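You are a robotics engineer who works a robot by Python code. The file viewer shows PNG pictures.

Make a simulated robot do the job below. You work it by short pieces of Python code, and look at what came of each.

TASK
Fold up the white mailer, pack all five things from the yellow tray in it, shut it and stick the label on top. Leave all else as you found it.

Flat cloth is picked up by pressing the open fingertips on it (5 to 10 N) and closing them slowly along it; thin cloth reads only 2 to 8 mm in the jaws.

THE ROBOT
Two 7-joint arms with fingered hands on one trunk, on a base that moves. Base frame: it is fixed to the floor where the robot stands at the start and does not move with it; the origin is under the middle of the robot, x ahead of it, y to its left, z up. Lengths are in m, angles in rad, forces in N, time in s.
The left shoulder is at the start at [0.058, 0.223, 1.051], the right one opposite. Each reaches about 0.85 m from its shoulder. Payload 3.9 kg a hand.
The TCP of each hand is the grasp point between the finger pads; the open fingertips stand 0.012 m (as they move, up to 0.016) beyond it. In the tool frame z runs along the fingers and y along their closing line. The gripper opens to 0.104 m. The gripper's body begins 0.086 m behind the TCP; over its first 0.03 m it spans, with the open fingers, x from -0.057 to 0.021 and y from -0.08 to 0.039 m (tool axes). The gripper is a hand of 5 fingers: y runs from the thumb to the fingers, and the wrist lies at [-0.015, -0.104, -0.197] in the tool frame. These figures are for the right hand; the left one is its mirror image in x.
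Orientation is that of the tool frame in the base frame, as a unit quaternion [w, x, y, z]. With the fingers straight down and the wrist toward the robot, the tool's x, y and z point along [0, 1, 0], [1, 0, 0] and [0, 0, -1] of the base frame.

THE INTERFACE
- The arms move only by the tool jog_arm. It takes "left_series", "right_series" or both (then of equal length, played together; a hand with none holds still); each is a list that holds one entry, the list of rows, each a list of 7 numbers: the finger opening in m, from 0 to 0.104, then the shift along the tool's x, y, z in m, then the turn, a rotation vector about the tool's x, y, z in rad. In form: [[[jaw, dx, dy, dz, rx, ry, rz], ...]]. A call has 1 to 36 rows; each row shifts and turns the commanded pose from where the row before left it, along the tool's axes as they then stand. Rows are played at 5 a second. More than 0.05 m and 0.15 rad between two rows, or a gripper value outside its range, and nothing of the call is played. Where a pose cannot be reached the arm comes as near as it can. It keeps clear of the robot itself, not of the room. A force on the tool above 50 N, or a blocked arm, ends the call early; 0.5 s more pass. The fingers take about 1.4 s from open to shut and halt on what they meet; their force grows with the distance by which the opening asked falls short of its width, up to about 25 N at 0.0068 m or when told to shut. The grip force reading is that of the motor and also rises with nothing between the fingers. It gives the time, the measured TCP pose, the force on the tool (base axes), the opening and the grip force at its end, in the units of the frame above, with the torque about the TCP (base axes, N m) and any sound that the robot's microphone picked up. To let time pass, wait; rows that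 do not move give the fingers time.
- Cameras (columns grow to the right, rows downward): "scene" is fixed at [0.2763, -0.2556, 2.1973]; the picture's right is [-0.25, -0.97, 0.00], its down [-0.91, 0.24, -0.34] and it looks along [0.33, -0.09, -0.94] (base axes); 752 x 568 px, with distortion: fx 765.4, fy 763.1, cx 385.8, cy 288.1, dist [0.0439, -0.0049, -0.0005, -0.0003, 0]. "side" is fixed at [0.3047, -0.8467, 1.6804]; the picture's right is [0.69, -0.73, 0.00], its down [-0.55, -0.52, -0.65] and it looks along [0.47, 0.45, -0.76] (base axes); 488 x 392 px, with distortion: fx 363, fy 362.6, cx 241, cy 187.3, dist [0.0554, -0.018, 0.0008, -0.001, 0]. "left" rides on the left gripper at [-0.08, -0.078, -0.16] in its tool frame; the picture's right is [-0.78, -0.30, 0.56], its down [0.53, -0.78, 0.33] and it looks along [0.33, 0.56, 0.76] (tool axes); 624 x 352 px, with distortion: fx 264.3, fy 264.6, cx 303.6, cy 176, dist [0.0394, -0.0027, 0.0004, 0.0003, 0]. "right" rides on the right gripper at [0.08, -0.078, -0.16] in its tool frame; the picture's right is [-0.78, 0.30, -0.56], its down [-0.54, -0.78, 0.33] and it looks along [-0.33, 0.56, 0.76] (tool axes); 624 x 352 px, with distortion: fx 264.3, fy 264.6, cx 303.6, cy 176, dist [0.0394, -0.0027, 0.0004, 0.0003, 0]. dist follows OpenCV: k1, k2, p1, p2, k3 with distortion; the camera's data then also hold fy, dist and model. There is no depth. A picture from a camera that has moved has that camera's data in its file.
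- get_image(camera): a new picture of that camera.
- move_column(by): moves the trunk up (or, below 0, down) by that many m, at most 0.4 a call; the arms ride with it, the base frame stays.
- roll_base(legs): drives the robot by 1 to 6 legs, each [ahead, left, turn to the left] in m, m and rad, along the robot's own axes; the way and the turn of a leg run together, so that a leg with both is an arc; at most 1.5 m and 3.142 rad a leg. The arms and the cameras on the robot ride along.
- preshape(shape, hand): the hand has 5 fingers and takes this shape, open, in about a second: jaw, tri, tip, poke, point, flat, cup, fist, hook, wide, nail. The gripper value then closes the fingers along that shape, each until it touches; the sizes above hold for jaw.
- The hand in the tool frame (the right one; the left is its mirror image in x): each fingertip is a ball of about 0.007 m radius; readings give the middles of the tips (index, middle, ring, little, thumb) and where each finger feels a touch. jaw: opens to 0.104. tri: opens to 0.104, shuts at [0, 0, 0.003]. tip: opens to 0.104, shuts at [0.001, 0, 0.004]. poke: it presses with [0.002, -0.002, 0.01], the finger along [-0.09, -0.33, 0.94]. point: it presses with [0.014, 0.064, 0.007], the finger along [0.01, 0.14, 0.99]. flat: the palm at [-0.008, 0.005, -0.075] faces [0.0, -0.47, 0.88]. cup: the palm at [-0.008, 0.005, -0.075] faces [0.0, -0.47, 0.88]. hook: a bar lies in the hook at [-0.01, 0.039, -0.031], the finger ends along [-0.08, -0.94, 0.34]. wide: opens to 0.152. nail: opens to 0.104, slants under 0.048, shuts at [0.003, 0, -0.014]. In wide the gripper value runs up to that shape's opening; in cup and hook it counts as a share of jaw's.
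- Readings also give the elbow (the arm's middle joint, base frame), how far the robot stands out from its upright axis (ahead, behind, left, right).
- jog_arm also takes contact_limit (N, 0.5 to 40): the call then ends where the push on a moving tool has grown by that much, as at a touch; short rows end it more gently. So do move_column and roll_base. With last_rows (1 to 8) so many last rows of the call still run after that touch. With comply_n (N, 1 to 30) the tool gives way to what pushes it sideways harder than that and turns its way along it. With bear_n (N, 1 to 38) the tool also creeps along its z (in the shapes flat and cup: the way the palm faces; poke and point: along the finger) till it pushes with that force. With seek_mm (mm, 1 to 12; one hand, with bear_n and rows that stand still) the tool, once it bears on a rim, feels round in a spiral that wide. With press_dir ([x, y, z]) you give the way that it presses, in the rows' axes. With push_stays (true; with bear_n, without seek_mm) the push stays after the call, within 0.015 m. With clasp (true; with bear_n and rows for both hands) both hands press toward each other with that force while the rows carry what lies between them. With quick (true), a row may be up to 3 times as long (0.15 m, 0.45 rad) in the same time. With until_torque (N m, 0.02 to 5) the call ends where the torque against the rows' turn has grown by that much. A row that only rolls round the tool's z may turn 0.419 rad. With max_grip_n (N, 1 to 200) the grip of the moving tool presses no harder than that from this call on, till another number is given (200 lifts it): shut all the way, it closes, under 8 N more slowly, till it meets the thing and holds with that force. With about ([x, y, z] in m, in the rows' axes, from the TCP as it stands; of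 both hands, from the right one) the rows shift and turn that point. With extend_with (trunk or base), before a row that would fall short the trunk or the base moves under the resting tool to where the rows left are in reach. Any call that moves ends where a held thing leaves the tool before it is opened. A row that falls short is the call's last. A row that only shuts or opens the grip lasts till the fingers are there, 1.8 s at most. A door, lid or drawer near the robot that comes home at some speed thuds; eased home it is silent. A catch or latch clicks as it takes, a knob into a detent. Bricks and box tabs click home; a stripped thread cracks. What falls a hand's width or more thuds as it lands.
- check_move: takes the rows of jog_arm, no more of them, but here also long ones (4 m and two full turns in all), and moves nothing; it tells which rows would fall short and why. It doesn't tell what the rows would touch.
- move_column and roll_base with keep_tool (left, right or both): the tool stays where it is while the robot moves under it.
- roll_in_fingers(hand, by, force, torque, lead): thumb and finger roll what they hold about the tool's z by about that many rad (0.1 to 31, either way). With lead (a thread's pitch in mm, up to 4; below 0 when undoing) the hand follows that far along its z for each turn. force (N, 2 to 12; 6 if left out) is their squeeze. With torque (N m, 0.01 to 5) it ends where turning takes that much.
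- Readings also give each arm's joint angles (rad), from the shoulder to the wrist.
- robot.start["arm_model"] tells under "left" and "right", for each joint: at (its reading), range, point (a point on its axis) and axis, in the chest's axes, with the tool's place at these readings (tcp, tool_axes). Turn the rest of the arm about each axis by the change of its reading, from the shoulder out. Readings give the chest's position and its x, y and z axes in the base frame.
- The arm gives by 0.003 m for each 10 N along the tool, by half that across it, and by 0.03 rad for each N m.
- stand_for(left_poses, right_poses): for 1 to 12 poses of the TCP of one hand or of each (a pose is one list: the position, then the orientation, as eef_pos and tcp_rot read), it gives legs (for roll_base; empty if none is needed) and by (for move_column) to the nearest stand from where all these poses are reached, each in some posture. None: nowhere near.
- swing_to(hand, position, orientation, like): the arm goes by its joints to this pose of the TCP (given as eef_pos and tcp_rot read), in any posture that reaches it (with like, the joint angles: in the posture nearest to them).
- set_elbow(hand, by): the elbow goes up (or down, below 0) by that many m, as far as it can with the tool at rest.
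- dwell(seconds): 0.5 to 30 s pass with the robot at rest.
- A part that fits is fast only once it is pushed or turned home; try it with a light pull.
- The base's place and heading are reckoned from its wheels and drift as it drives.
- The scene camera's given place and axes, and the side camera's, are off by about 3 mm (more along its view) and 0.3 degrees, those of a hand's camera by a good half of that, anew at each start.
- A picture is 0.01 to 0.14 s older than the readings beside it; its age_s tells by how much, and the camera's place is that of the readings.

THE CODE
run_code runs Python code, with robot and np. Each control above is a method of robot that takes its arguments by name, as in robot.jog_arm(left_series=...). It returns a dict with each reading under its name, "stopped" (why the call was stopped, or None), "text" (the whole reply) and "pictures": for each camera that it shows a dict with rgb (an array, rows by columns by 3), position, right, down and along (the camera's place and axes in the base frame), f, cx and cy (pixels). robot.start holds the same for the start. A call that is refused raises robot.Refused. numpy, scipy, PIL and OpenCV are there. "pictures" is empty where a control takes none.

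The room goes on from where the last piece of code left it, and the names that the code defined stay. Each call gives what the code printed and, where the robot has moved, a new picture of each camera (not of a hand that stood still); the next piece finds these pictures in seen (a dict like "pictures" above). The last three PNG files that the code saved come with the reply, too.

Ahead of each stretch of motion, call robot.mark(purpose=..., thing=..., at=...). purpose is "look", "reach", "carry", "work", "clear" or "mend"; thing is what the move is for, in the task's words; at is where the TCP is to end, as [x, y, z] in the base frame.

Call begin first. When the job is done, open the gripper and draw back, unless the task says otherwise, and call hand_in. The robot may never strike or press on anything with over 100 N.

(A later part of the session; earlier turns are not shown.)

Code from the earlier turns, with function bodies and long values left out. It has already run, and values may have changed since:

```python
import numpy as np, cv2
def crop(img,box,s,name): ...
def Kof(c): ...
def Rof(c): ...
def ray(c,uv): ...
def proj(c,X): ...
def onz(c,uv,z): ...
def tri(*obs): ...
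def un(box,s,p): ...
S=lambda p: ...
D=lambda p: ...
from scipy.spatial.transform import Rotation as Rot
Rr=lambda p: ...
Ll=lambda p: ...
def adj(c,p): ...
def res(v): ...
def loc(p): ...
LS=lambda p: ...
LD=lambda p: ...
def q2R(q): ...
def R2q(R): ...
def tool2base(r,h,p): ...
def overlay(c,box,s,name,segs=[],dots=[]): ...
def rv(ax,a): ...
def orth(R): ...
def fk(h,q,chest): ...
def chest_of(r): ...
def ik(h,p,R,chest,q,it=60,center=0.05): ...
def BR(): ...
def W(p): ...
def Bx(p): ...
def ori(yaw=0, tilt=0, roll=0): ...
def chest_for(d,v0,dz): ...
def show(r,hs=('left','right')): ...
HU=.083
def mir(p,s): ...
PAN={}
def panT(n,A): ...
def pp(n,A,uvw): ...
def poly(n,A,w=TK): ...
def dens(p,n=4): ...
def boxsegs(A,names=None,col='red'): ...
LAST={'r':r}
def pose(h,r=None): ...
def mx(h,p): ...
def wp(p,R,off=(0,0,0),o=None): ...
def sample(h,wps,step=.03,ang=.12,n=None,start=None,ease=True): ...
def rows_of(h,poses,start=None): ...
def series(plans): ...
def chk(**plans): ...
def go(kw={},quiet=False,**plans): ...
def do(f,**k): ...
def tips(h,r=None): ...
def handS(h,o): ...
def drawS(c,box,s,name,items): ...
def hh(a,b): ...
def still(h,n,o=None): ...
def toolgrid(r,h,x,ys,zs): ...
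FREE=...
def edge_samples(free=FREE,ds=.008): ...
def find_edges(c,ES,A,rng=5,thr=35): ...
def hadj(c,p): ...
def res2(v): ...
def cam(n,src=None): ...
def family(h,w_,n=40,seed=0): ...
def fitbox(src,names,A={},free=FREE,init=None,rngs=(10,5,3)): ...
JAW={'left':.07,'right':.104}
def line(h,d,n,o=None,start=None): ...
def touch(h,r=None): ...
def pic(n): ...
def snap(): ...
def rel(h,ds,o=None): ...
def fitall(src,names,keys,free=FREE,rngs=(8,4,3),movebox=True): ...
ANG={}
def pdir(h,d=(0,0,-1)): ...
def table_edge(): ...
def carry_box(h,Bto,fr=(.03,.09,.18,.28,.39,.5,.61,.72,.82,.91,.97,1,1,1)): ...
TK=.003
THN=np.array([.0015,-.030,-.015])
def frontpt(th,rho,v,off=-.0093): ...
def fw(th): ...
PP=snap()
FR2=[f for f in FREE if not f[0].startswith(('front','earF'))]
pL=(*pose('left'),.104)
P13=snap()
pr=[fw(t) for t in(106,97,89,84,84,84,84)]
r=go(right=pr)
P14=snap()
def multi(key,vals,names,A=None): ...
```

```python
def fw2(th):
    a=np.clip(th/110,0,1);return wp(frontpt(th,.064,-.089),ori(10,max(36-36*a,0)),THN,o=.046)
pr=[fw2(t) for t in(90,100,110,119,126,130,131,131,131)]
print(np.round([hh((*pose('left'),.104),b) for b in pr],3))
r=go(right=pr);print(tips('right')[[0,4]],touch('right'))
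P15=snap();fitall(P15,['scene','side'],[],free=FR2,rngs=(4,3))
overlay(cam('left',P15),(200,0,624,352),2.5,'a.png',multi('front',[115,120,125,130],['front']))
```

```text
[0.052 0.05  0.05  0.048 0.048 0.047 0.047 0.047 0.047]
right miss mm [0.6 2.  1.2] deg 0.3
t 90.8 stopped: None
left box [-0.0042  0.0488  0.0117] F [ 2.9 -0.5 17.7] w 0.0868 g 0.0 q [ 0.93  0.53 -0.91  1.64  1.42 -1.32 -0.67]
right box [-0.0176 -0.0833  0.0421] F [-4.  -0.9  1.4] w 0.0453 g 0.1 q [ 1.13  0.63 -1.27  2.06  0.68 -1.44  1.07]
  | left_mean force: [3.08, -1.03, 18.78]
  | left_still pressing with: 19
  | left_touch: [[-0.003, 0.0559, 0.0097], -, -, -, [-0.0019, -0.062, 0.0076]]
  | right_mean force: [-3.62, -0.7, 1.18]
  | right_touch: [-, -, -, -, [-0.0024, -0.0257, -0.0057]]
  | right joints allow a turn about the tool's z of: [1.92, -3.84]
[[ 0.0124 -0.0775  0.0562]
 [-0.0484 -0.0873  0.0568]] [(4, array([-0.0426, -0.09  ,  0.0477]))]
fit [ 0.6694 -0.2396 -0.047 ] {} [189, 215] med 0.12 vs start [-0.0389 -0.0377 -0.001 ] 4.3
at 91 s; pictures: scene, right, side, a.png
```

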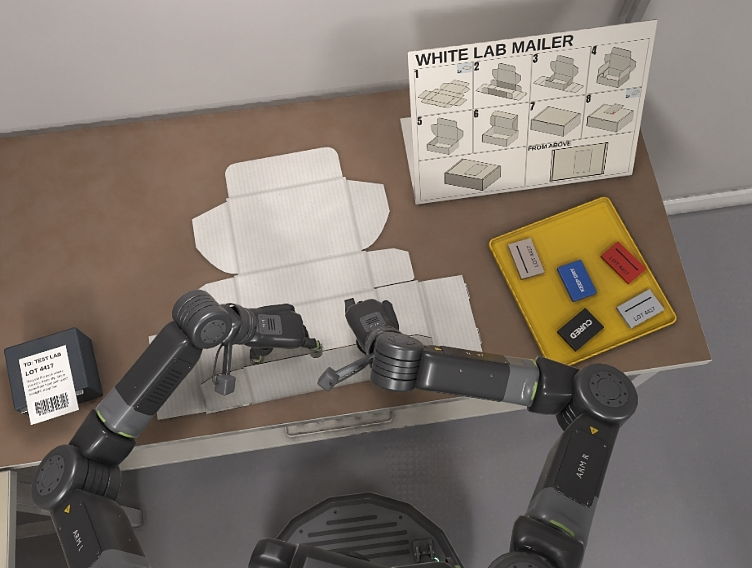

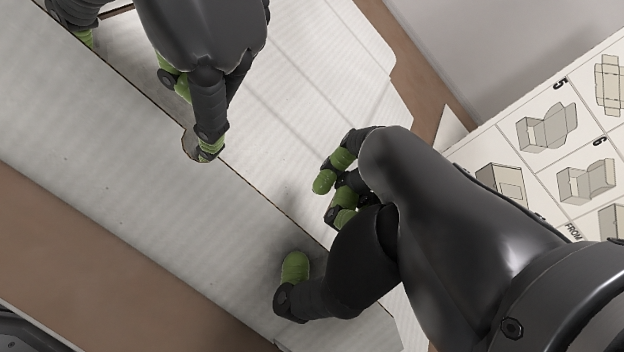

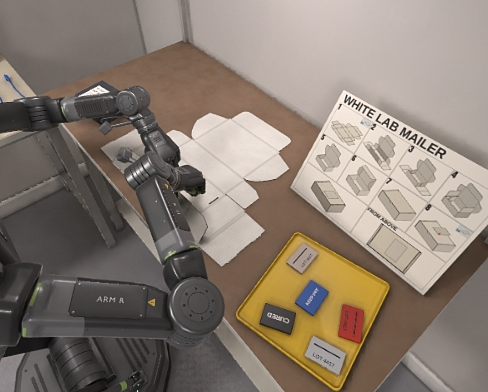

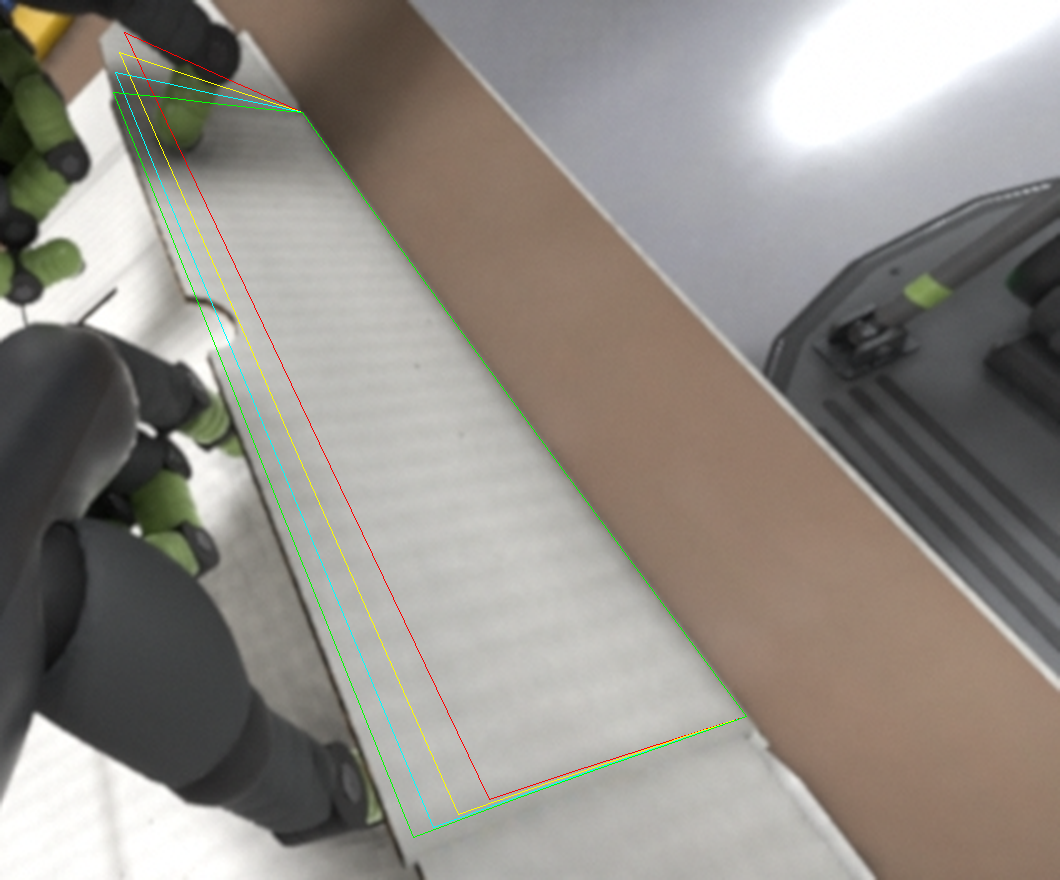

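```python
pr=[fw2(t) for t in(126,116,104,93,86,83,83)]
robot.mark(purpose='clear',thing='front wall of the white mailer',at=list(map(float,pr[-1][0])))
r=go(right=pr);print(tips('right')[[0,4]],touch('right'))
P16=snap()
overlay(cam('left',P16),(280,0,624,352),2.5,'a.png',multi('front',[85,90,95,100],['front']))
overlay(cam('right',P16),(0,0,420,352),2.5,'b.png',multi('front',[85,90,95,100],['front']))
```

```text
right miss mm [ 0.3  1.5 -3.5] deg 0.2
t 93.6 stopped: None
left box [-0.0041  0.0487  0.0117] F [ 2.   1.4 19.5] w 0.0873 g 0.0 q [ 0.93  0.53 -0.91  1.63  1.42 -1.32 -0.68]
right box [-0.068  -0.0834  0.0502] F [-1.1 -1.1 -0.5] w 0.0449 g 0.1 q [ 1.06  0.72 -1.31  2.33  0.45 -1.48  1.22]
  | left_still pressing with: 19
  | left_touch: [[-0.0034, 0.0561, 0.0099], -, -, -, [-0.0012, -0.0621, 0.0076]]
  | right_touch: [-, -, -, -, [-0.0011, -0.0227, -0.0149]]
  | right joints allow a turn about the tool's z of: [1.571, -4.189]
[[-0.0404 -0.078   0.0687]
 [-0.1002 -0.0878  0.061 ]] [(4, array([-0.0922, -0.0889,  0.0615]))]
at 94 s; pictures: scene, right, side, a.png, b.png
```

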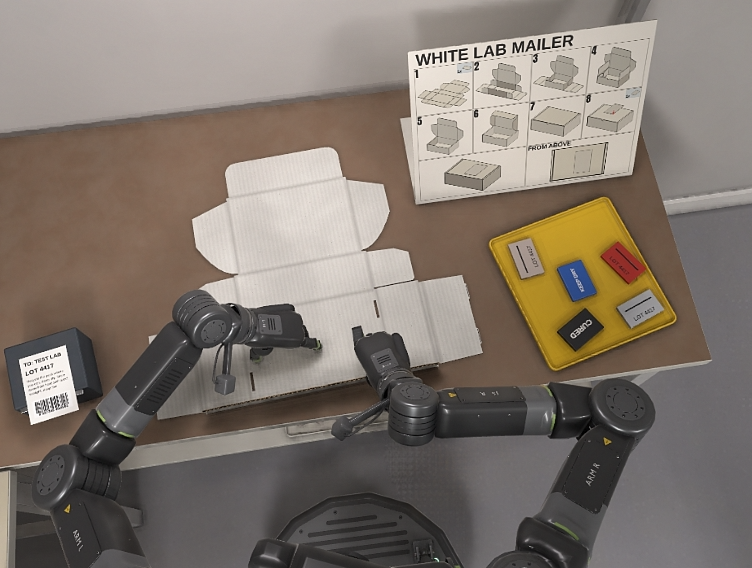

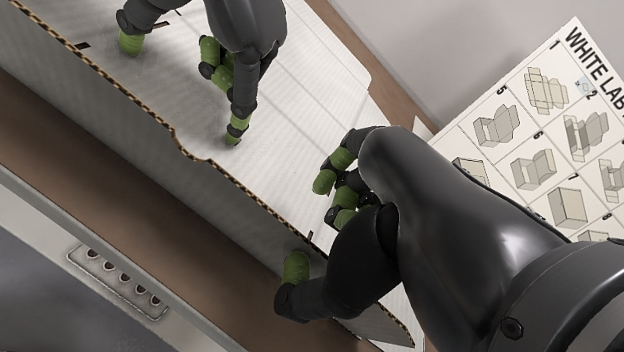

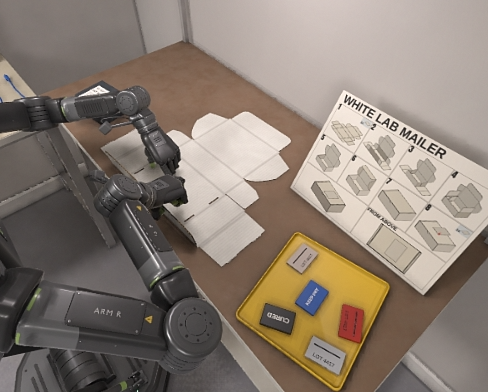

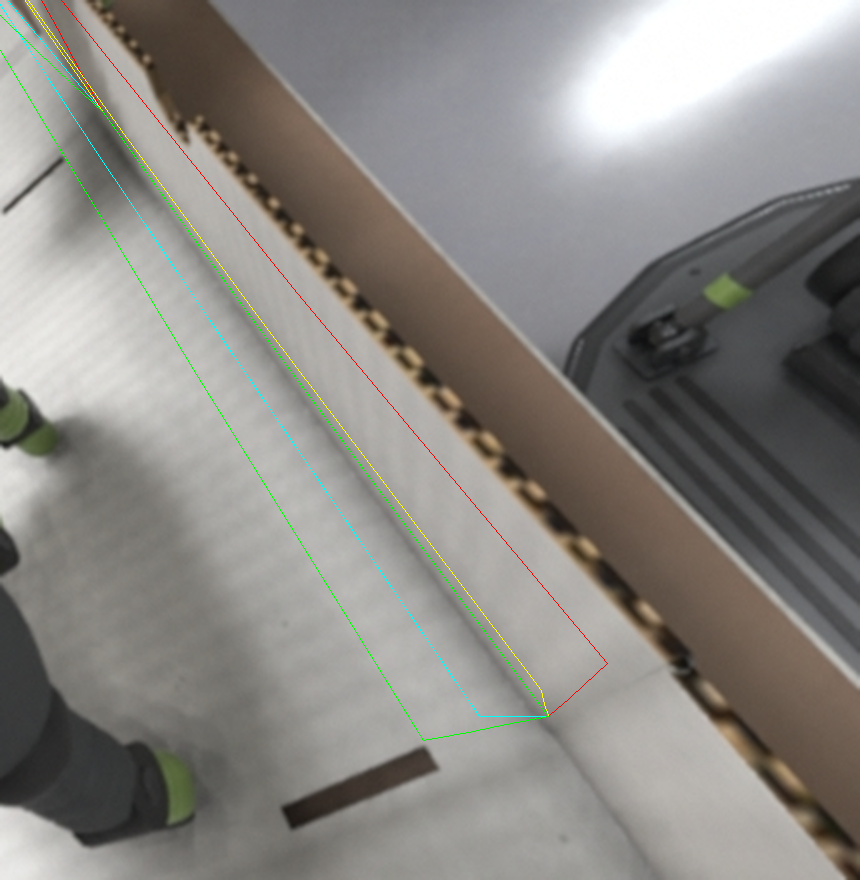

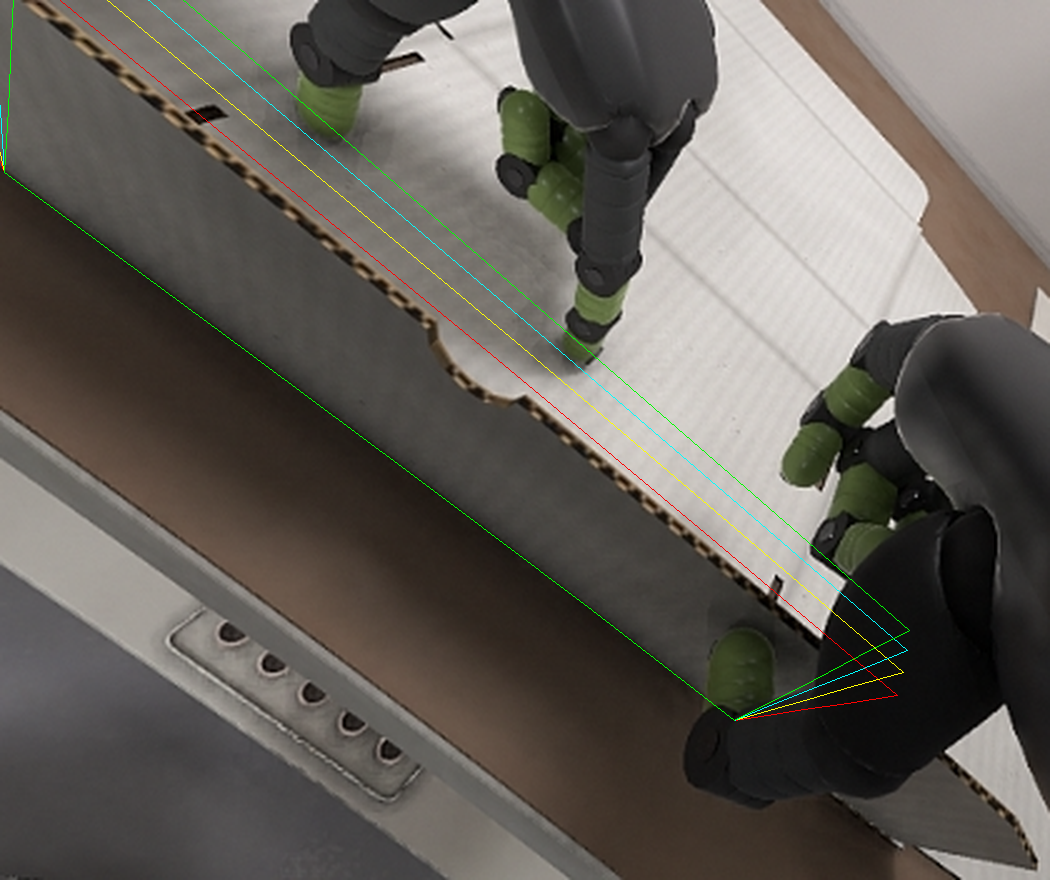

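```python
r=do('dwell',seconds=2);show(r);print(touch('right'))
```

```text
t 97.9 stopped: None
left box [-0.004   0.0485  0.0137] F [ 2.3  0.7 18.3] w 0.0868 g 0.0 q [ 0.93  0.53 -0.91  1.63  1.42 -1.32 -0.68]
right box [-0.0678 -0.0843  0.0517] F [-1.6 -0.3  0.2] w 0.0457 g 0.0 q [ 1.06  0.72 -1.31  2.33  0.46 -1.48  1.22]
  | left_mean force: [2.25, -0.06, 18.73]
  | left_still pressing with: 19
  | left_touch: [[-0.003, 0.0557, 0.0102], -, -, -, [-0.0017, -0.0631, 0.0077]]
  | right_mean force: [-0.74, -0.13, -0.21]
  | right_touch: [-, -, -, -, [-0.0005, -0.0237, -0.0153]]
[(4, array([-0.0931, -0.0894,  0.0632]))]
at 98 s; pictures: scene, side
```

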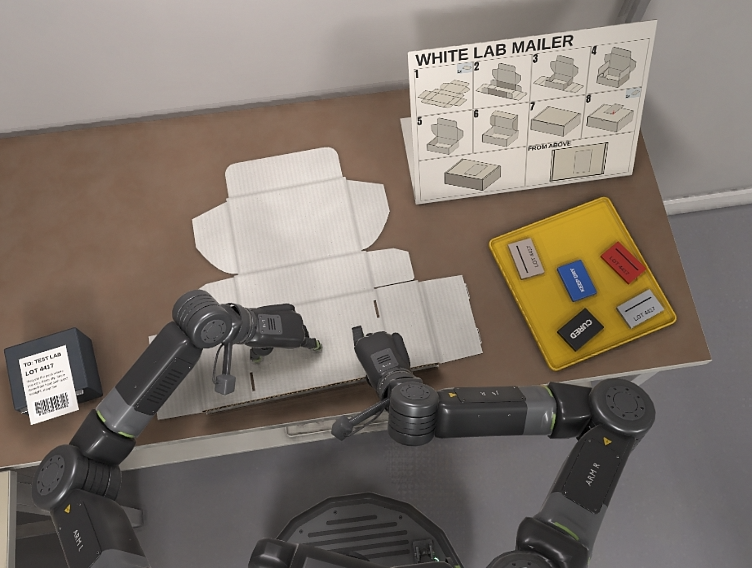

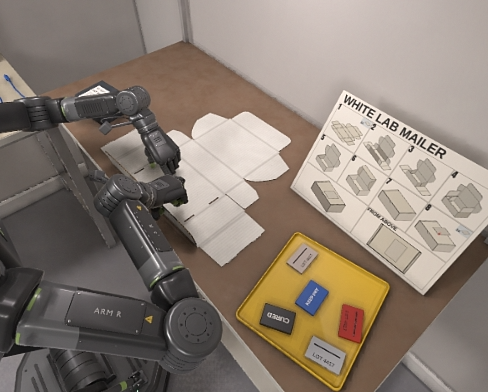

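```python
pr=[fw2(t) for t in(78,70,63,58,56,56,56)]
r=go(right=pr);print(tips('right')[[0,4]],touch('right'))
P17=snap()
overlay(cam('right',P17),(0,0,420,352),2.5,'b.png',multi('front',[55,60,65,70,75],['front']))
overlay(cam('side',P17),(90,140,220,260),7,'a.png',multi('front',[55,65,75],['front','earFR','earFL']))
```

```text
right miss mm [-0.   0.6 -0.2] deg 0.5
t 101.5 stopped: None
left box [-0.004   0.0489  0.0137] F [ 2.6  0.6 18.9] w 0.0875 g 0.1 q [ 0.93  0.53 -0.92  1.63  1.42 -1.32 -0.68]
right box [-0.0936 -0.0841  0.044 ] F [-0.3  0.9 -0.4] w 0.0456 g 0.1 q [ 0.96  0.77 -1.4   2.45  0.14 -1.48  1.31]
  | left_mean force: [2.56, 0.81, 19.0]
  | left_still pressing with: 19
  | left_touch: [[-0.0024, 0.0567, 0.01], -, -, -, [-0.0011, -0.0619, 0.0082]]
  | right_mean force: [-0.47, 0.05, 0.36]
  | right joints allow a turn about the tool's z of: [0.524, -5.411]
[[-0.0691 -0.079   0.0664]
 [-0.1278 -0.0887  0.049 ]] None
at 102 s; pictures: scene, right, side, b.png, a.png
```

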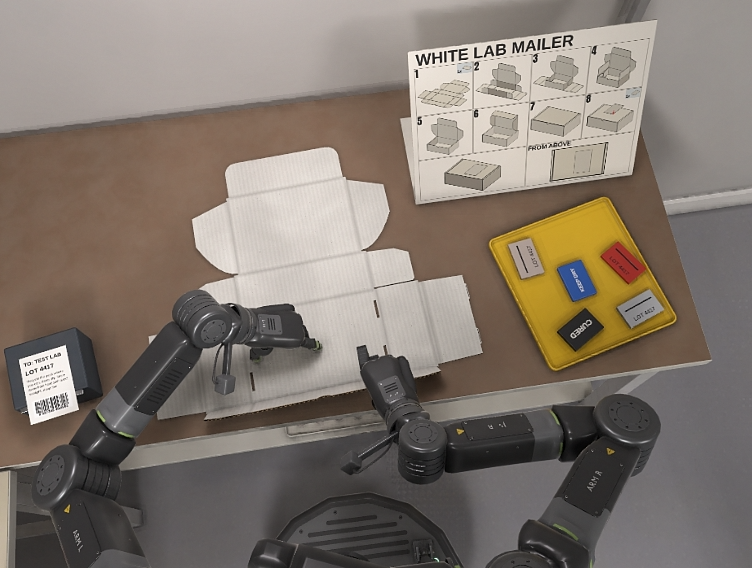

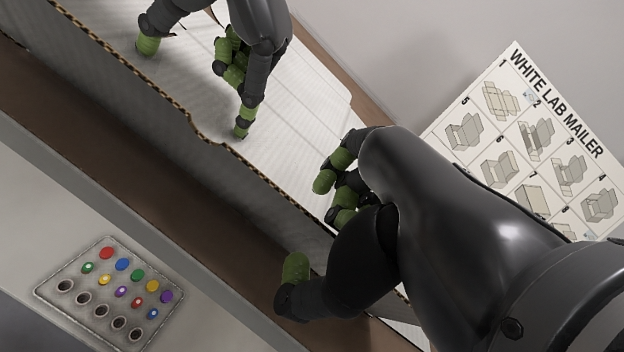

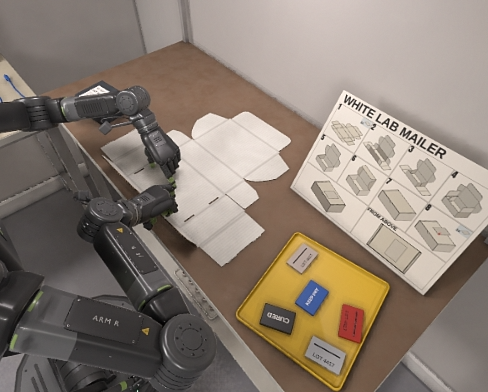

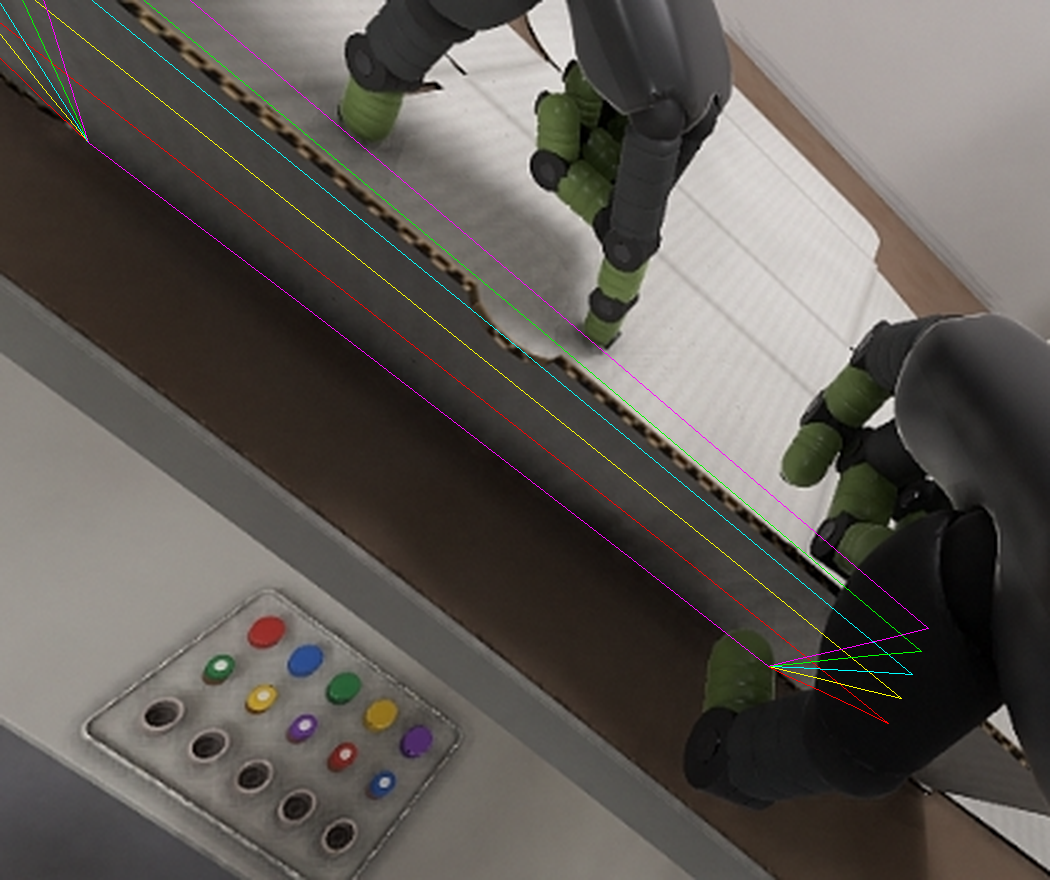

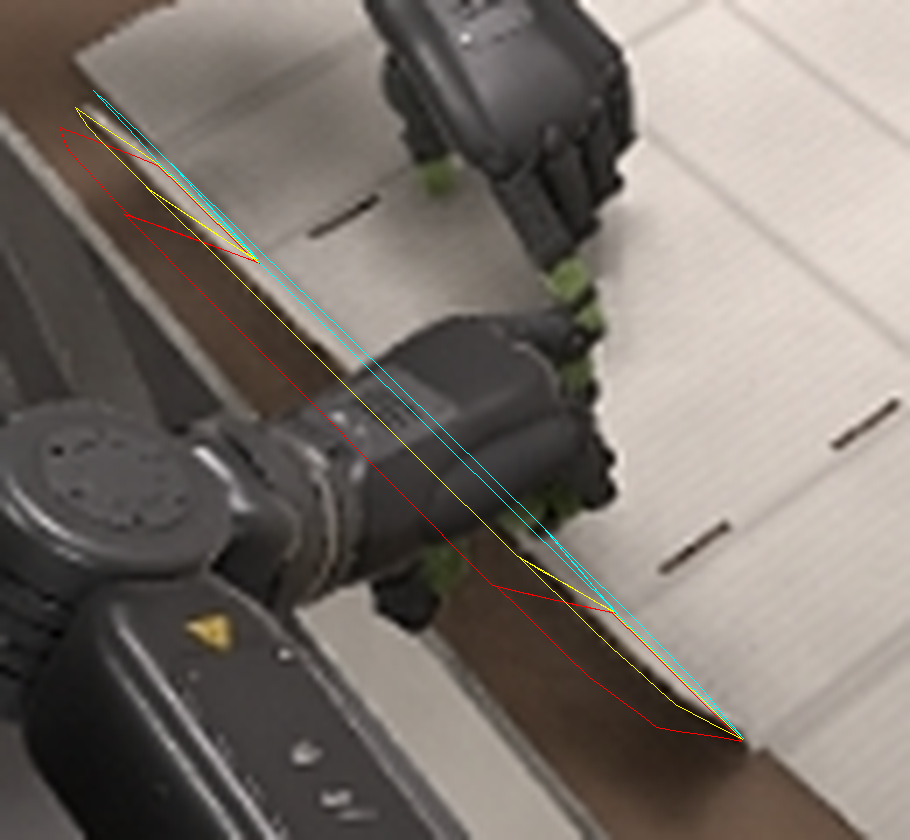

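```python
pl=rel('left',[[0,0,.006],[.004,0,.011],[.014,0,.011],[.021,0,.007],[.022,0,.003]])
robot.mark(purpose='reach',thing='base of the white mailer',at=list(map(float,pl[-1][0])))
r=go(left=pl,quiet=True)
r=do('jog_arm',left_series=[still('left',4)],bear_n=17,push_stays=True);print(tips('left')[[0,4]],r['left_contact_force'])
def fw3(th):
    a=np.clip(th/110,0,1);return wp(frontpt(th,.063,-.089,-.0098),ori(10,max(36-36*a,0)),THN,o=.046)
pr=[fw3(t) for t in(62,72,85,98,111,124,136,146,153,157,157,157,157)]
print(np.round([hh((*pose('left'),.104),b) for b in pr],3))
robot.mark(purpose='work',thing='front wall of the white mailer',at=list(map(float,pr[-1][0])))
r=go(right=pr);print(tips('right')[[0,4]],touch('right'))
P18=snap();fitall(P18,['scene','side'],[],free=FR2,rngs=(4,3))
overlay(cam('left',P18),(200,0,624,352),2.5,'a.png',multi('front',[145,150,155,160,165],['front']))
```

```text
left miss mm [-3.2  0.3 -5.6] deg 0.7
[[ 0.0129 -0.0015  0.0078]
 [ 0.0171  0.1081  0.0087]] [-4.9, 2.2, 17.8]
[0.077 0.07  0.062 0.055 0.051 0.049 0.047 0.046 0.044 0.044 0.044 0.044 0.044]
right miss mm [-2.   1.7  8.3] deg 0.5
t 107.7 stopped: None
left box [0.0185 0.0497 0.0129] F [ 5.5  1.6 16.1] w 0.088 g 0.0 q [ 0.96  0.49 -0.91  1.52  1.43 -1.32 -0.74]
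right box [-0.0011 -0.0836  0.0284] F [-14.6  -3.8  17.4] w 0.0459 g 0.1 q [ 1.14  0.62 -1.29  1.97  0.69 -1.36  1.03]
  | left_mean force: [5.41, 0.78, 15.9]
  | left_still pressing with: 17
  | left_touch: [[-0.0042, 0.0551, 0.0094], -, -, -, [-0.0022, -0.0616, 0.0078]]
  | right_mean force: [-13.61, -2.12, 17.91]
  | right_touch: [-, -, -, -, [-0.0021, -0.0267, -0.0059]]
  | right joints allow a turn about the tool's z of: [2.094, -3.665]
[[ 0.029  -0.0776  0.0423]
 [-0.0322 -0.0879  0.0435]] [(4, array([-0.0269, -0.0905,  0.0344]))]
fit [ 0.6772 -0.2399 -0.0115] {} [188, 205] med 0.13 vs start [-0.0311 -0.0371 -0.001 ] 6.3
at 108 s; pictures: scene, right, left, side, a.png
```

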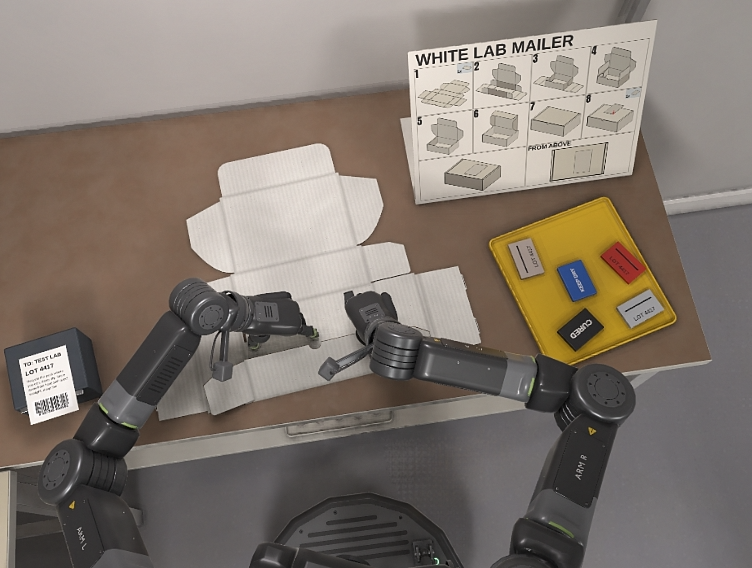

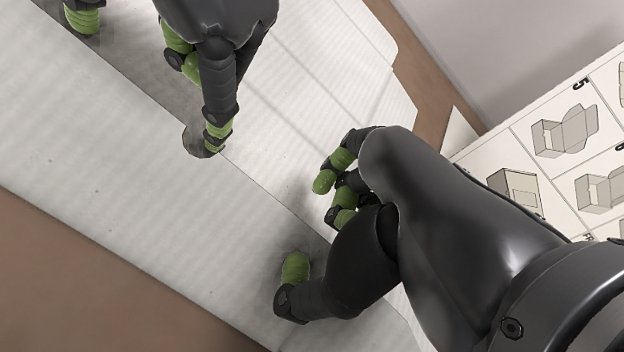

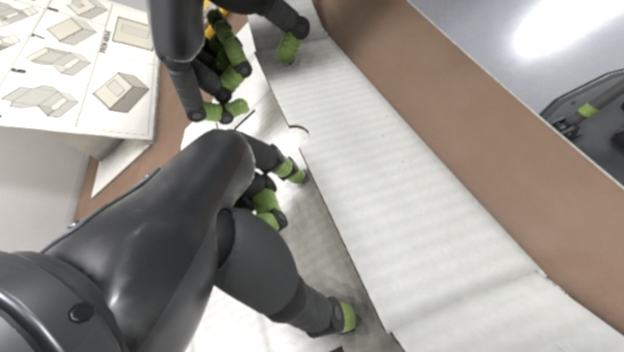

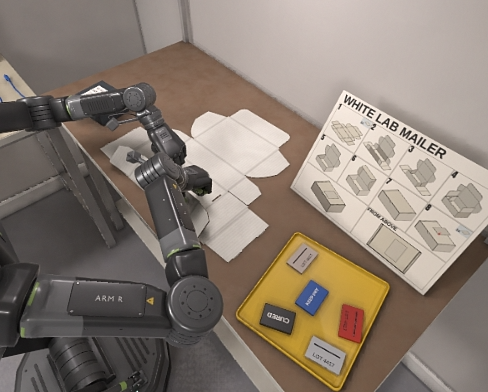

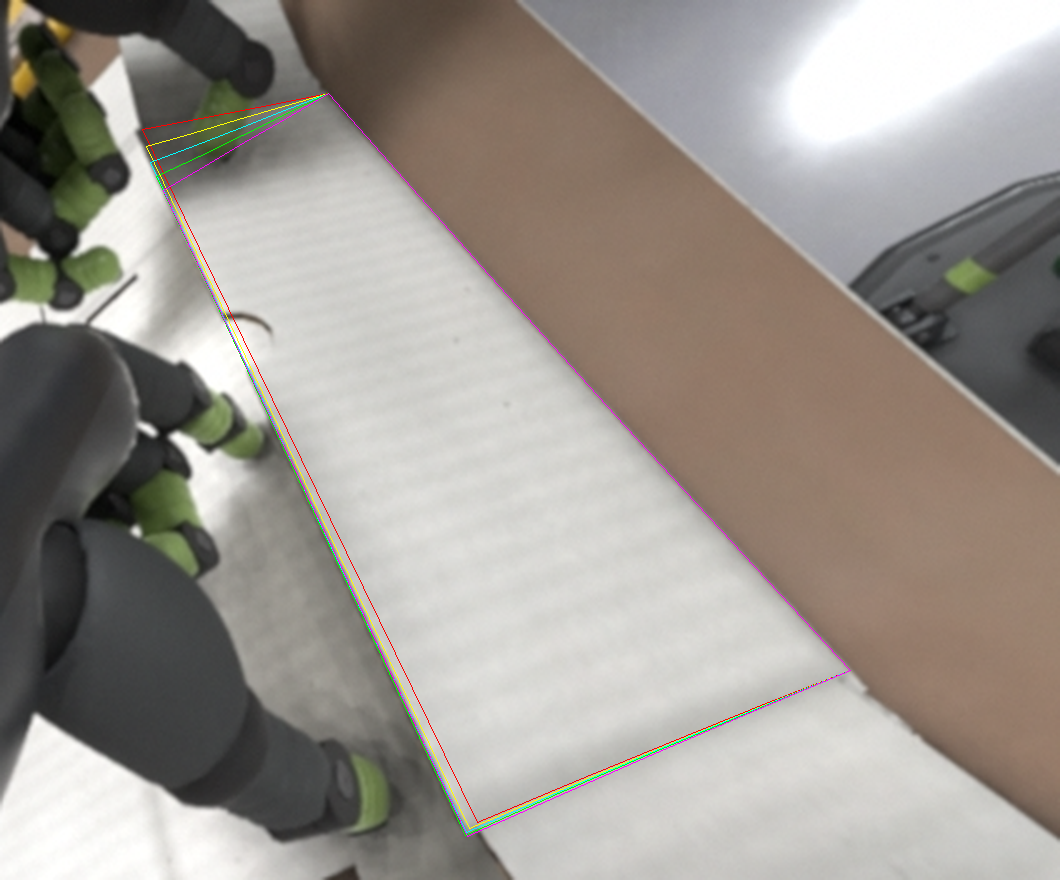

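```python
pr=[fw3(t) for t in(138,128,114,100,87,76,69,66,66)]
robot.mark(purpose='clear',thing='front wall of the white mailer',at=list(map(float,pr[-1][0])))
r=go(right=pr);print(tips('right')[[0,4]],touch('right'))
P19=snap();fitall(P19,['scene','side'],[],free=FR2,rngs=(4,3))
overlay(cam('right',P19),(0,0,420,352),2.5,'b.png',multi('front',[65,70,75,80,85],['front']))
overlay(cam('left',P19),(280,0,624,352),2.5,'a.png',multi('front',[65,70,75,80,85],['front']))
```

```text
right miss mm [  3.9  -0.6 -10. ] deg 0.4
t 110.4 stopped: None
left box [0.012  0.0494 0.0124] F [ 1.3  2.7 17. ] w 0.0864 g 0.2 q [ 0.96  0.49 -0.91  1.52  1.44 -1.33 -0.74]
right box [-0.0812 -0.0854  0.038 ] F [0.4 0.1 0.6] w 0.0453 g 0.1 q [ 0.99  0.78 -1.36  2.37  0.26 -1.39  1.24]
  | left_still pressing with: 17
  | left_touch: [[-0.0039, 0.0563, 0.0099], -, -, -, [-0.0023, -0.0636, 0.0077]]
  | right joints allow a turn about the tool's z of: [0.698, -4.538]
[[-0.0556 -0.0804  0.0593]
 [-0.1134 -0.0906  0.0443]] None
fit [ 0.6777 -0.2399 -0.0071] {} [198, 207] med 0.11 vs start [-0.0306 -0.037  -0.001 ] 6.6
at 111 s; pictures: scene, right, side, b.png, a.png
```

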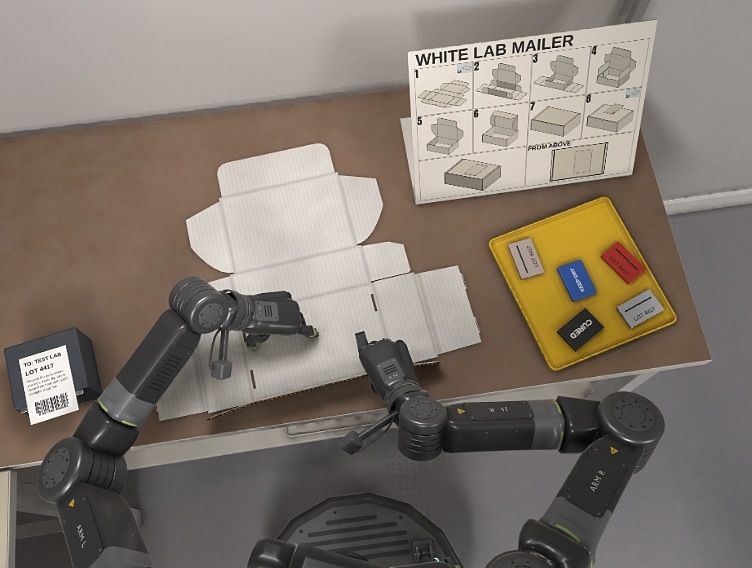

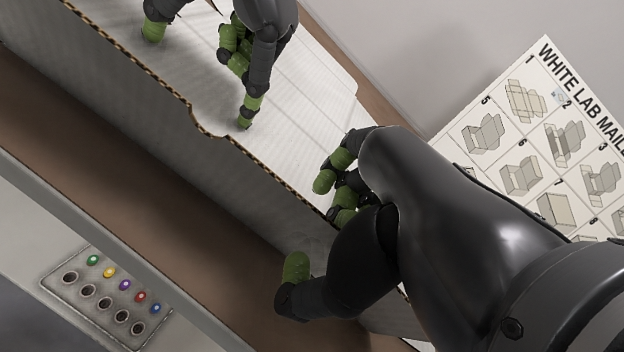

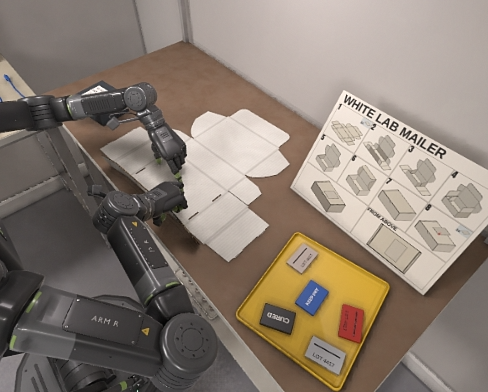

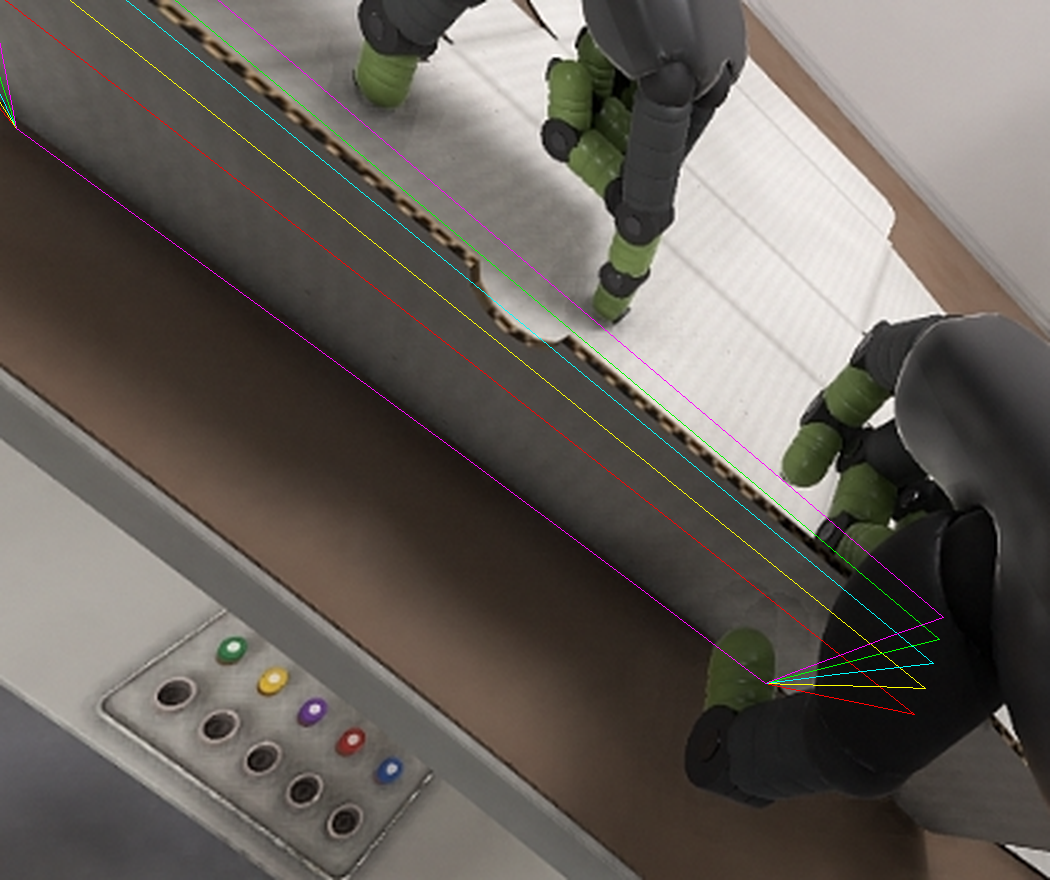

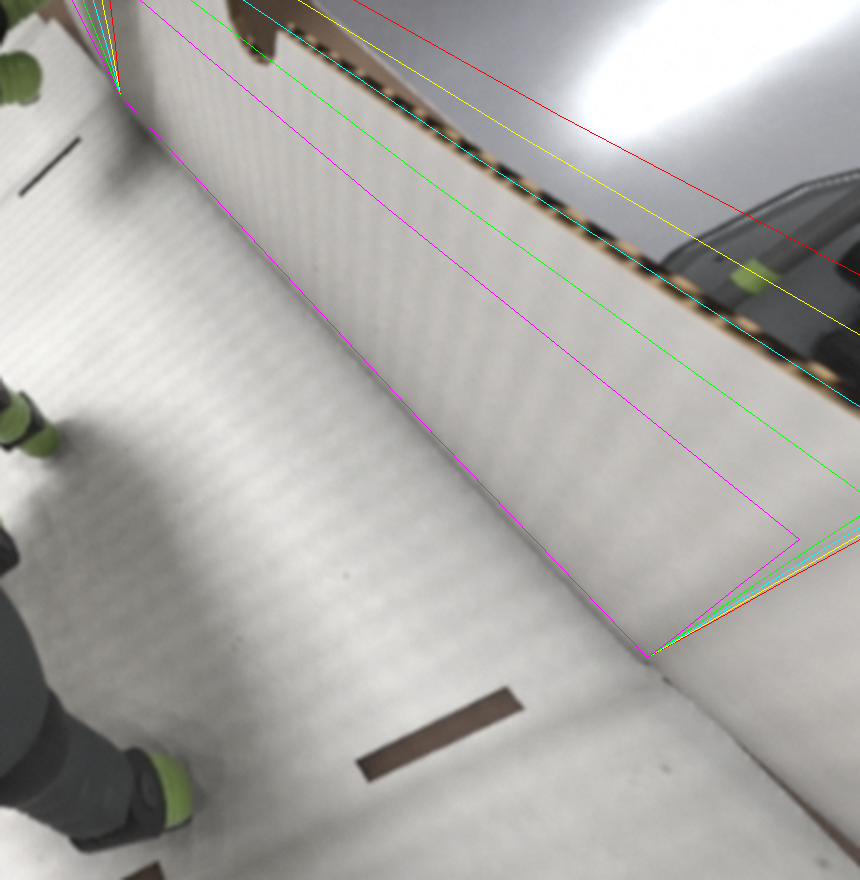

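```python
ANG={'front':77}
CMD={'left':None,'right':None}
def base(h):
    r=LAST['r'];p,R=pose(h);F=np.array(r.get(h+'_mean force',r[h+'_contact_force']))
    if np.linalg.norm(F)<2 : return p,R
    if CMD[h] is not None: return CMD[h]
    f=R.T@F;return p-R@(f*[.00015,.00015,.0003]),R
def sample2(h,wps,**k): return sample(h,wps,start=(*base(h),JAW[h]),**k)
def series(plans):
    n=max(len(v) for v in plans.values())
    return {h+'_series':[rows_of(h,list(v)+[v[-1]]*(n-len(v)),base(h))] for h,v in plans.items()}
def rel(h,ds,o=None):
    p,R=base(h);o=JAW[h] if o is None else o
    return [(p+BR()@np.array(d,float),R,o) for d in ds]
def go(kw={},quiet=False,**plans):
    r=robot.jog_arm(**series(plans),**kw);LAST['r']=r
    for h,v in plans.items():
        JAW[h]=float(v[-1][2]);CMD[h]=None if (r['stopped'] or 'bear_n' in kw) else v[-1][:2]
        p,R=pose(h);print(h,'miss mm',np.round((p-v[-1][0])@BR()*1e3,1),'deg %.1f'%np.degrees(np.linalg.norm(Rot.from_matrix(R.T@v[-1][1]).as_rotvec())))
    if not quiet or r['stopped']: show(r)
    return r
def bear(h,N,n=5,d=(0,0,-1),stay=True):
    r=do('jog_arm',**{h+'_series':[still(h,n)]},bear_n=N,push_stays=stay,press_dir=pdir(h,d));CMD[h]=None;return r
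def shape(h,s):
    r=do('preshape',shape=s,hand=h);JAW[h]=.152 if s=='wide' else .104;return r
def chk(**plans):
    x=robot.check_move(**series(plans));print(x['text'].split('\n')[0][:600]);return 'every row is in reach' in x['text']
# distance of hand spheres from the panels
def segd(P_,a,b):
    t=np.clip((P_-a)@(b-a)/((b-a)@(b-a)),0,1);return np.linalg.norm(P_-a-t[:,None]*(b-a),axis=1)
def pand(X,n,A):
    R,t=panT(n,A);Y=(X-t)@R;o=np.array(PAN[n][3]);e=np.min([segd(Y[:,:2],a,b) for a,b in zip(o,np.roll(o,-1,0))],0)
    x,y=Y[:,0],Y[:,1];ins=np.zeros(len(X),bool)
    for a,b in zip(o,np.roll(o,-1,0)):
        if a[1]!=b[1]: ins^=((a[1]>y)!=(b[1]>y))&(x<(b[0]-a[0])*(y-a[1])/(b[1]-a[1])+a[0])
    return np.hypot(np.where(ins,0,e),Y[:,2]-TK/2)-TK/2
def hname(i): return 'thumb%d'%i if i<6 else ('imrl'[(i-6)//6]+str((i-6)%6) if i<30 else ('palm' if i<42 else ['flange','wrist','cam','bracket'][i-42]))
def clear(h,w_,A,S=None,names=None,thr=.006):
    S=handS(h,w_[2]) if S is None else S;X=Bx(w_[0]+S[:,:3]@w_[1].T);out=[]
    for n in (names or PAN):
        d=pand(X,n,A)-S[:,3];i=d.argmin()
        if d[i]<thr: out.append('%s:%s %.0f'%(n,hname(i),d[i]*1e3))
    d=X[:,2]-S[:,3];i=d.argmin()
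    if d[i]<thr: out.append('table:%s %.0f'%(hname(i),d[i]*1e3))
    return out
def track(h,poses,q=None):
    q=np.array(LAST['r'][h+'_joint angles']) if q is None else q;out=[]
    for p,R,o in poses:
        x=ik(h,p,R,chest_of(LAST['r']),q,it=25,center=.02);q=x[0];out.append(x)
    return out
RSUP=np.array([[-1,0,0],[0,0,-1],[0,-1,0.]]).T@np.eye(3);RSUP[:,0]=np.cross(RSUP[:,1],RSUP[:,2]);print(RSUP)
MID=np.array([.011,.059,.004])
def backpose(th,phi,pitch,yawf,rad,vv,o,off=-.0085):
    t=np.radians(th);p=np.array([HU+rad*np.cos(t)-off*np.sin(t),vv,.0015+rad*np.sin(t)+off*np.cos(t)])
    R=rv([0,-1,0],np.radians(phi))@rv([0,0,1],np.radians(yawf))@rv([-1,0,0],np.radians(pitch))@RSUP
    return wp(p,R,[.011,o/2+.007,.004],o)
print(table_edge())
seq=[(0,0,0,10,.115,.115,.09),(20,15,5,8,.115,.105,.09),(45,35,12,5,.11,.105,.09),(70,58,18,0,.105,.105,.09),(95,85,25,-5,.10,.105,.09),(120,110,35,-10,.097,.105,.09),(142,135,45,-15,.095,.105,.09)]
ws=[backpose(*s) for s in seq]
w0=wp([.0,.2,.15],ori(-90,40),o=.09)
pl=sample2('left',[w0,backpose(40,90,20,0,.13,.2,.09),backpose(10,10,0,10,.115,.22,.09)]+ws)
tr=track('left',pl)
for x in tr[::3]: print(np.round(x[0],2),np.round(x[1:4],3))
for s,w_ in zip(seq,ws): print(s[0],clear('left',w_,dict(ANG,back=s[0])),'wrist',np.round(Bx(w_[0]+w_[1]@[.015,-.104,-.197]),3),'thumb',np.round(Bx(w_[0]+w_[1]@[0,-.052,.002]),3))
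```

```text
[[-1.  0.  0.]
 [-0.  0. -1.]
 [-0. -1.  0.]]
[[-0.1152  0.2584  0.001 ]
 [-0.1649 -0.2481  0.001 ]]
[ 0.96  0.54 -0.92  1.55  1.49 -1.3  -0.76] [0.   0.   0.71]
[ 0.88  0.78 -0.71  1.67  1.81 -1.27 -0.89] [0.    0.    0.739]
[ 0.7   0.86 -0.4   1.64  2.06 -1.33 -1.03] [0.    0.    0.675]
[ 0.57  0.76 -0.17  1.57  2.11 -1.41 -0.98] [0.    0.    0.597]
[ 0.58  0.67 -0.12  1.42  2.08 -1.46 -0.76] [0.    0.    0.542]
[ 0.64  0.58 -0.08  1.21  2.03 -1.51 -0.58] [0.    0.    0.501]
[ 0.72  0.5  -0.04  0.97  1.95 -1.53 -0.41] [0.    0.    0.473]
[ 0.8   0.43  0.03  0.75  1.86 -1.54 -0.23] [0.    0.    0.468]
[ 0.81  0.4   0.1   0.69  1.75 -1.49  0.02] [0.    0.    0.513]
[ 0.77  0.41  0.08  0.8   1.65 -1.41  0.39] [0.    0.    0.598]
[ 0.77  0.44  0.    0.87  1.58 -1.36  0.77] [0.    0.    0.652]
[ 0.8   0.49 -0.11  0.89  1.53 -1.35  1.14] [0.    0.    0.659]
[ 0.88  0.52 -0.24  0.86  1.5  -1.39  1.47] [0.    0.    0.618]
[ 0.96  0.47 -0.35  0.77  1.48 -1.4   1.67] [0.    0.    0.604]
[ 0.99  0.36 -0.42  0.74  1.46 -1.34  1.75] [0.    0.    0.669]
[ 0.84  0.44 -0.36  1.06  1.55 -1.22  1.62] [0.    0.    0.783]
[ 0.7   0.47 -0.27  1.25  1.66 -1.16  1.36] [0.    0.    0.845]
[ 0.6   0.48 -0.19  1.36  1.73 -1.17  1.05] [0.    0.    0.838]
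[ 0.52  0.47 -0.13  1.43  1.79 -1.21  0.72] [0.    0.    0.798]
[ 0.47  0.46 -0.1   1.47  1.84 -1.26  0.39] [0.    0.    0.745]
[ 0.44  0.5  -0.11  1.51  1.86 -1.32  0.09] [0.    0.    0.689]
[ 0.41  0.55 -0.15  1.58  1.85 -1.31 -0.18] [0.    0.    0.693]
[ 0.38  0.61 -0.19  1.64  1.82 -1.27 -0.36] [0.    0.    0.736]
0 ['back:l0 1', 'lid:m0 -1', 'earBL:l4 -6', 'dustL:i3 -3', 'table:i3 -17'] wrist [0.159 0.312 0.149] thumb [0.208 0.119 0.097]
20 ['back:l0 -1', 'lid:r0 -2', 'earBL:l4 -8', 'dustL:i4 -12'] wrist [0.126 0.316 0.157] thumb [0.176 0.117 0.135]
45 ['back:l0 -3', 'lid:r0 -3', 'earBL:l4 -12', 'dustL:i4 -3'] wrist [0.084 0.333 0.15 ] thumb [0.116 0.129 0.161]
70 ['back:l0 -2', 'lid:r0 -3', 'earBL:l5 -5', 'dustL:r0 -1'] wrist [0.052 0.344 0.14 ] thumb [0.049 0.139 0.159]
95 ['back:r0 0', 'lid:r0 -2', 'earBL:l5 1', 'dustL:r0 -1'] wrist [0.028 0.353 0.124] thumb [-0.009  0.15   0.125]
120 ['back:r0 -1', 'lid:r0 -2', 'earBL:l0 5', 'dustL:r0 -1'] wrist [0.016 0.356 0.123] thumb [-0.044  0.163  0.081]
142 ['back:r0 0', 'lid:m0 -1', 'earBL:r0 5', 'dustL:r0 0'] wrist [-0.008  0.35   0.133] thumb [-0.059  0.175  0.037]
at 111 s; pictures: none, as the robot has not moved
```

```python
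seq=[(15,12,14,8,.128,.108,.095),(30,24,20,6,.127,.105,.095),(50,42,25,3,.123,.103,.095),(72,62,29,0,.116,.103,.095),(95,85,33,-4,.108,.103,.095),(120,108,40,-8,.102,.105,.095),(142,128,50,-12,.098,.108,.095)]
for s in seq:
    w_=backpose(*s);print(s[0],clear('left',w_,dict(ANG,back=s[0])),'wrist',np.round(Bx(w_[0]+w_[1]@[.015,-.104,-.197]),3),'thumb',np.round(Bx(w_[0]+w_[1]@[0,-.054,.002]),3),'cam',np.round(Bx(w_[0]+w_[1]@[-.088,-.088,-.172]),3))
Rst=wp([-.098,.05,.014],ori(0,0),o=.104)
print('R hold',clear('right',Rst,dict(ANG,back=135)),[round(hh(backpose(*s),Rst),3) for s in seq])
def wallpt(rho,v,th=None):
    return frontpt(ANG['front'] if th is None else th,rho,v,0)
Rup=[wp([-.088,-.08,.075],ori(5,12),o=.046),wp([-.098,-.04,.115],ori(0,8),o=.07)]
Rpin=[wp([-.099,.04,.11],ori(0,10),o=.07),wp(wallpt(.032,.05),ori(0,12),o=.045)]
pr=sample2('right',Rup+Rpin)
for x in track('right',pr)[::2]: print(np.round(x[0],2),np.round(x[1:4],3))
pl=sample2('left',[(base('left')[0]+[0,0,.03],pose('left')[1],.104),wp([.04,.13,.11],ori(-90,25),o=.104),backpose(45,100,20,0,.16,.23,.104)])
print(len(pl),[clear('left',w_,ANG) for w_ in pl[2:]])
```

```text
15 ['lid:m0 -1', 'earBL:l4 2', 'dustL:m4 -5', 'table:l3 -3'] wrist [0.151 0.339 0.122] thumb [0.194 0.137 0.13 ] cam [0.257 0.325 0.134]
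30 ['lid:r0 -1', 'earBL:l5 4', 'dustL:m4 1'] wrist [0.138 0.346 0.119] thumb [0.162 0.145 0.153] cam [0.237 0.328 0.156]
50 ['lid:r0 -2', 'earBL:l5 6', 'dustL:l0 2'] wrist [0.117 0.352 0.122] thumb [0.11  0.151 0.168] cam [0.197 0.328 0.189]
72 ['back:l0 4', 'lid:r0 -2', 'earBL:l0 6', 'dustL:r0 2'] wrist [0.089 0.356 0.125] thumb [0.049 0.157 0.163] cam [0.139 0.326 0.215]
95 ['back:l0 4', 'lid:r0 -2', 'earBL:l0 4', 'dustL:r0 1'] wrist [0.06  0.358 0.126] thumb [-0.006  0.163  0.133] cam [0.068 0.321 0.226]
120 ['back:r0 2', 'lid:r0 -2', 'earBL:l0 5', 'dustL:r0 -1'] wrist [0.037 0.359 0.127] thumb [-0.045  0.174  0.089] cam [0.003 0.315 0.219]
142 ['back:r0 -1', 'lid:r0 -2', 'earBL:r0 4', 'dustL:r0 -2'] wrist [0.022 0.354 0.139] thumb [-0.06   0.188  0.049] cam [-0.043  0.305  0.208]
R hold ['base:m0 -1', 'table:m0 2'] [np.float64(0.209), np.float64(0.202), np.float64(0.184), np.float64(0.151), np.float64(0.108), np.float64(0.084), np.float64(0.052)]
[ 0.98  0.76 -1.3   2.38  0.3  -1.44  1.21] [0.    0.    0.138]
[ 1.11  0.63 -1.24  2.4   0.48 -1.71  1.29] [0.    0.    0.112]
[ 1.31  0.43 -1.36  2.33  0.61 -1.85  1.51] [0.    0.    0.159]
[ 1.43  0.24 -1.52  2.23  0.64 -1.85  1.68] [0.    0.    0.158]
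[ 1.41  0.21 -1.63  2.19  0.53 -1.8   1.74] [0.    0.    0.209]
[ 1.24  0.22 -1.65  2.13  0.34 -1.77  1.67] [0.    0.    0.235]
22 [[], [], [], [], [], [], [], [], [], [], [], [], [], [], [], [], [], [], [], []]
at 111 s; pictures: none, as the robot has not moved
```

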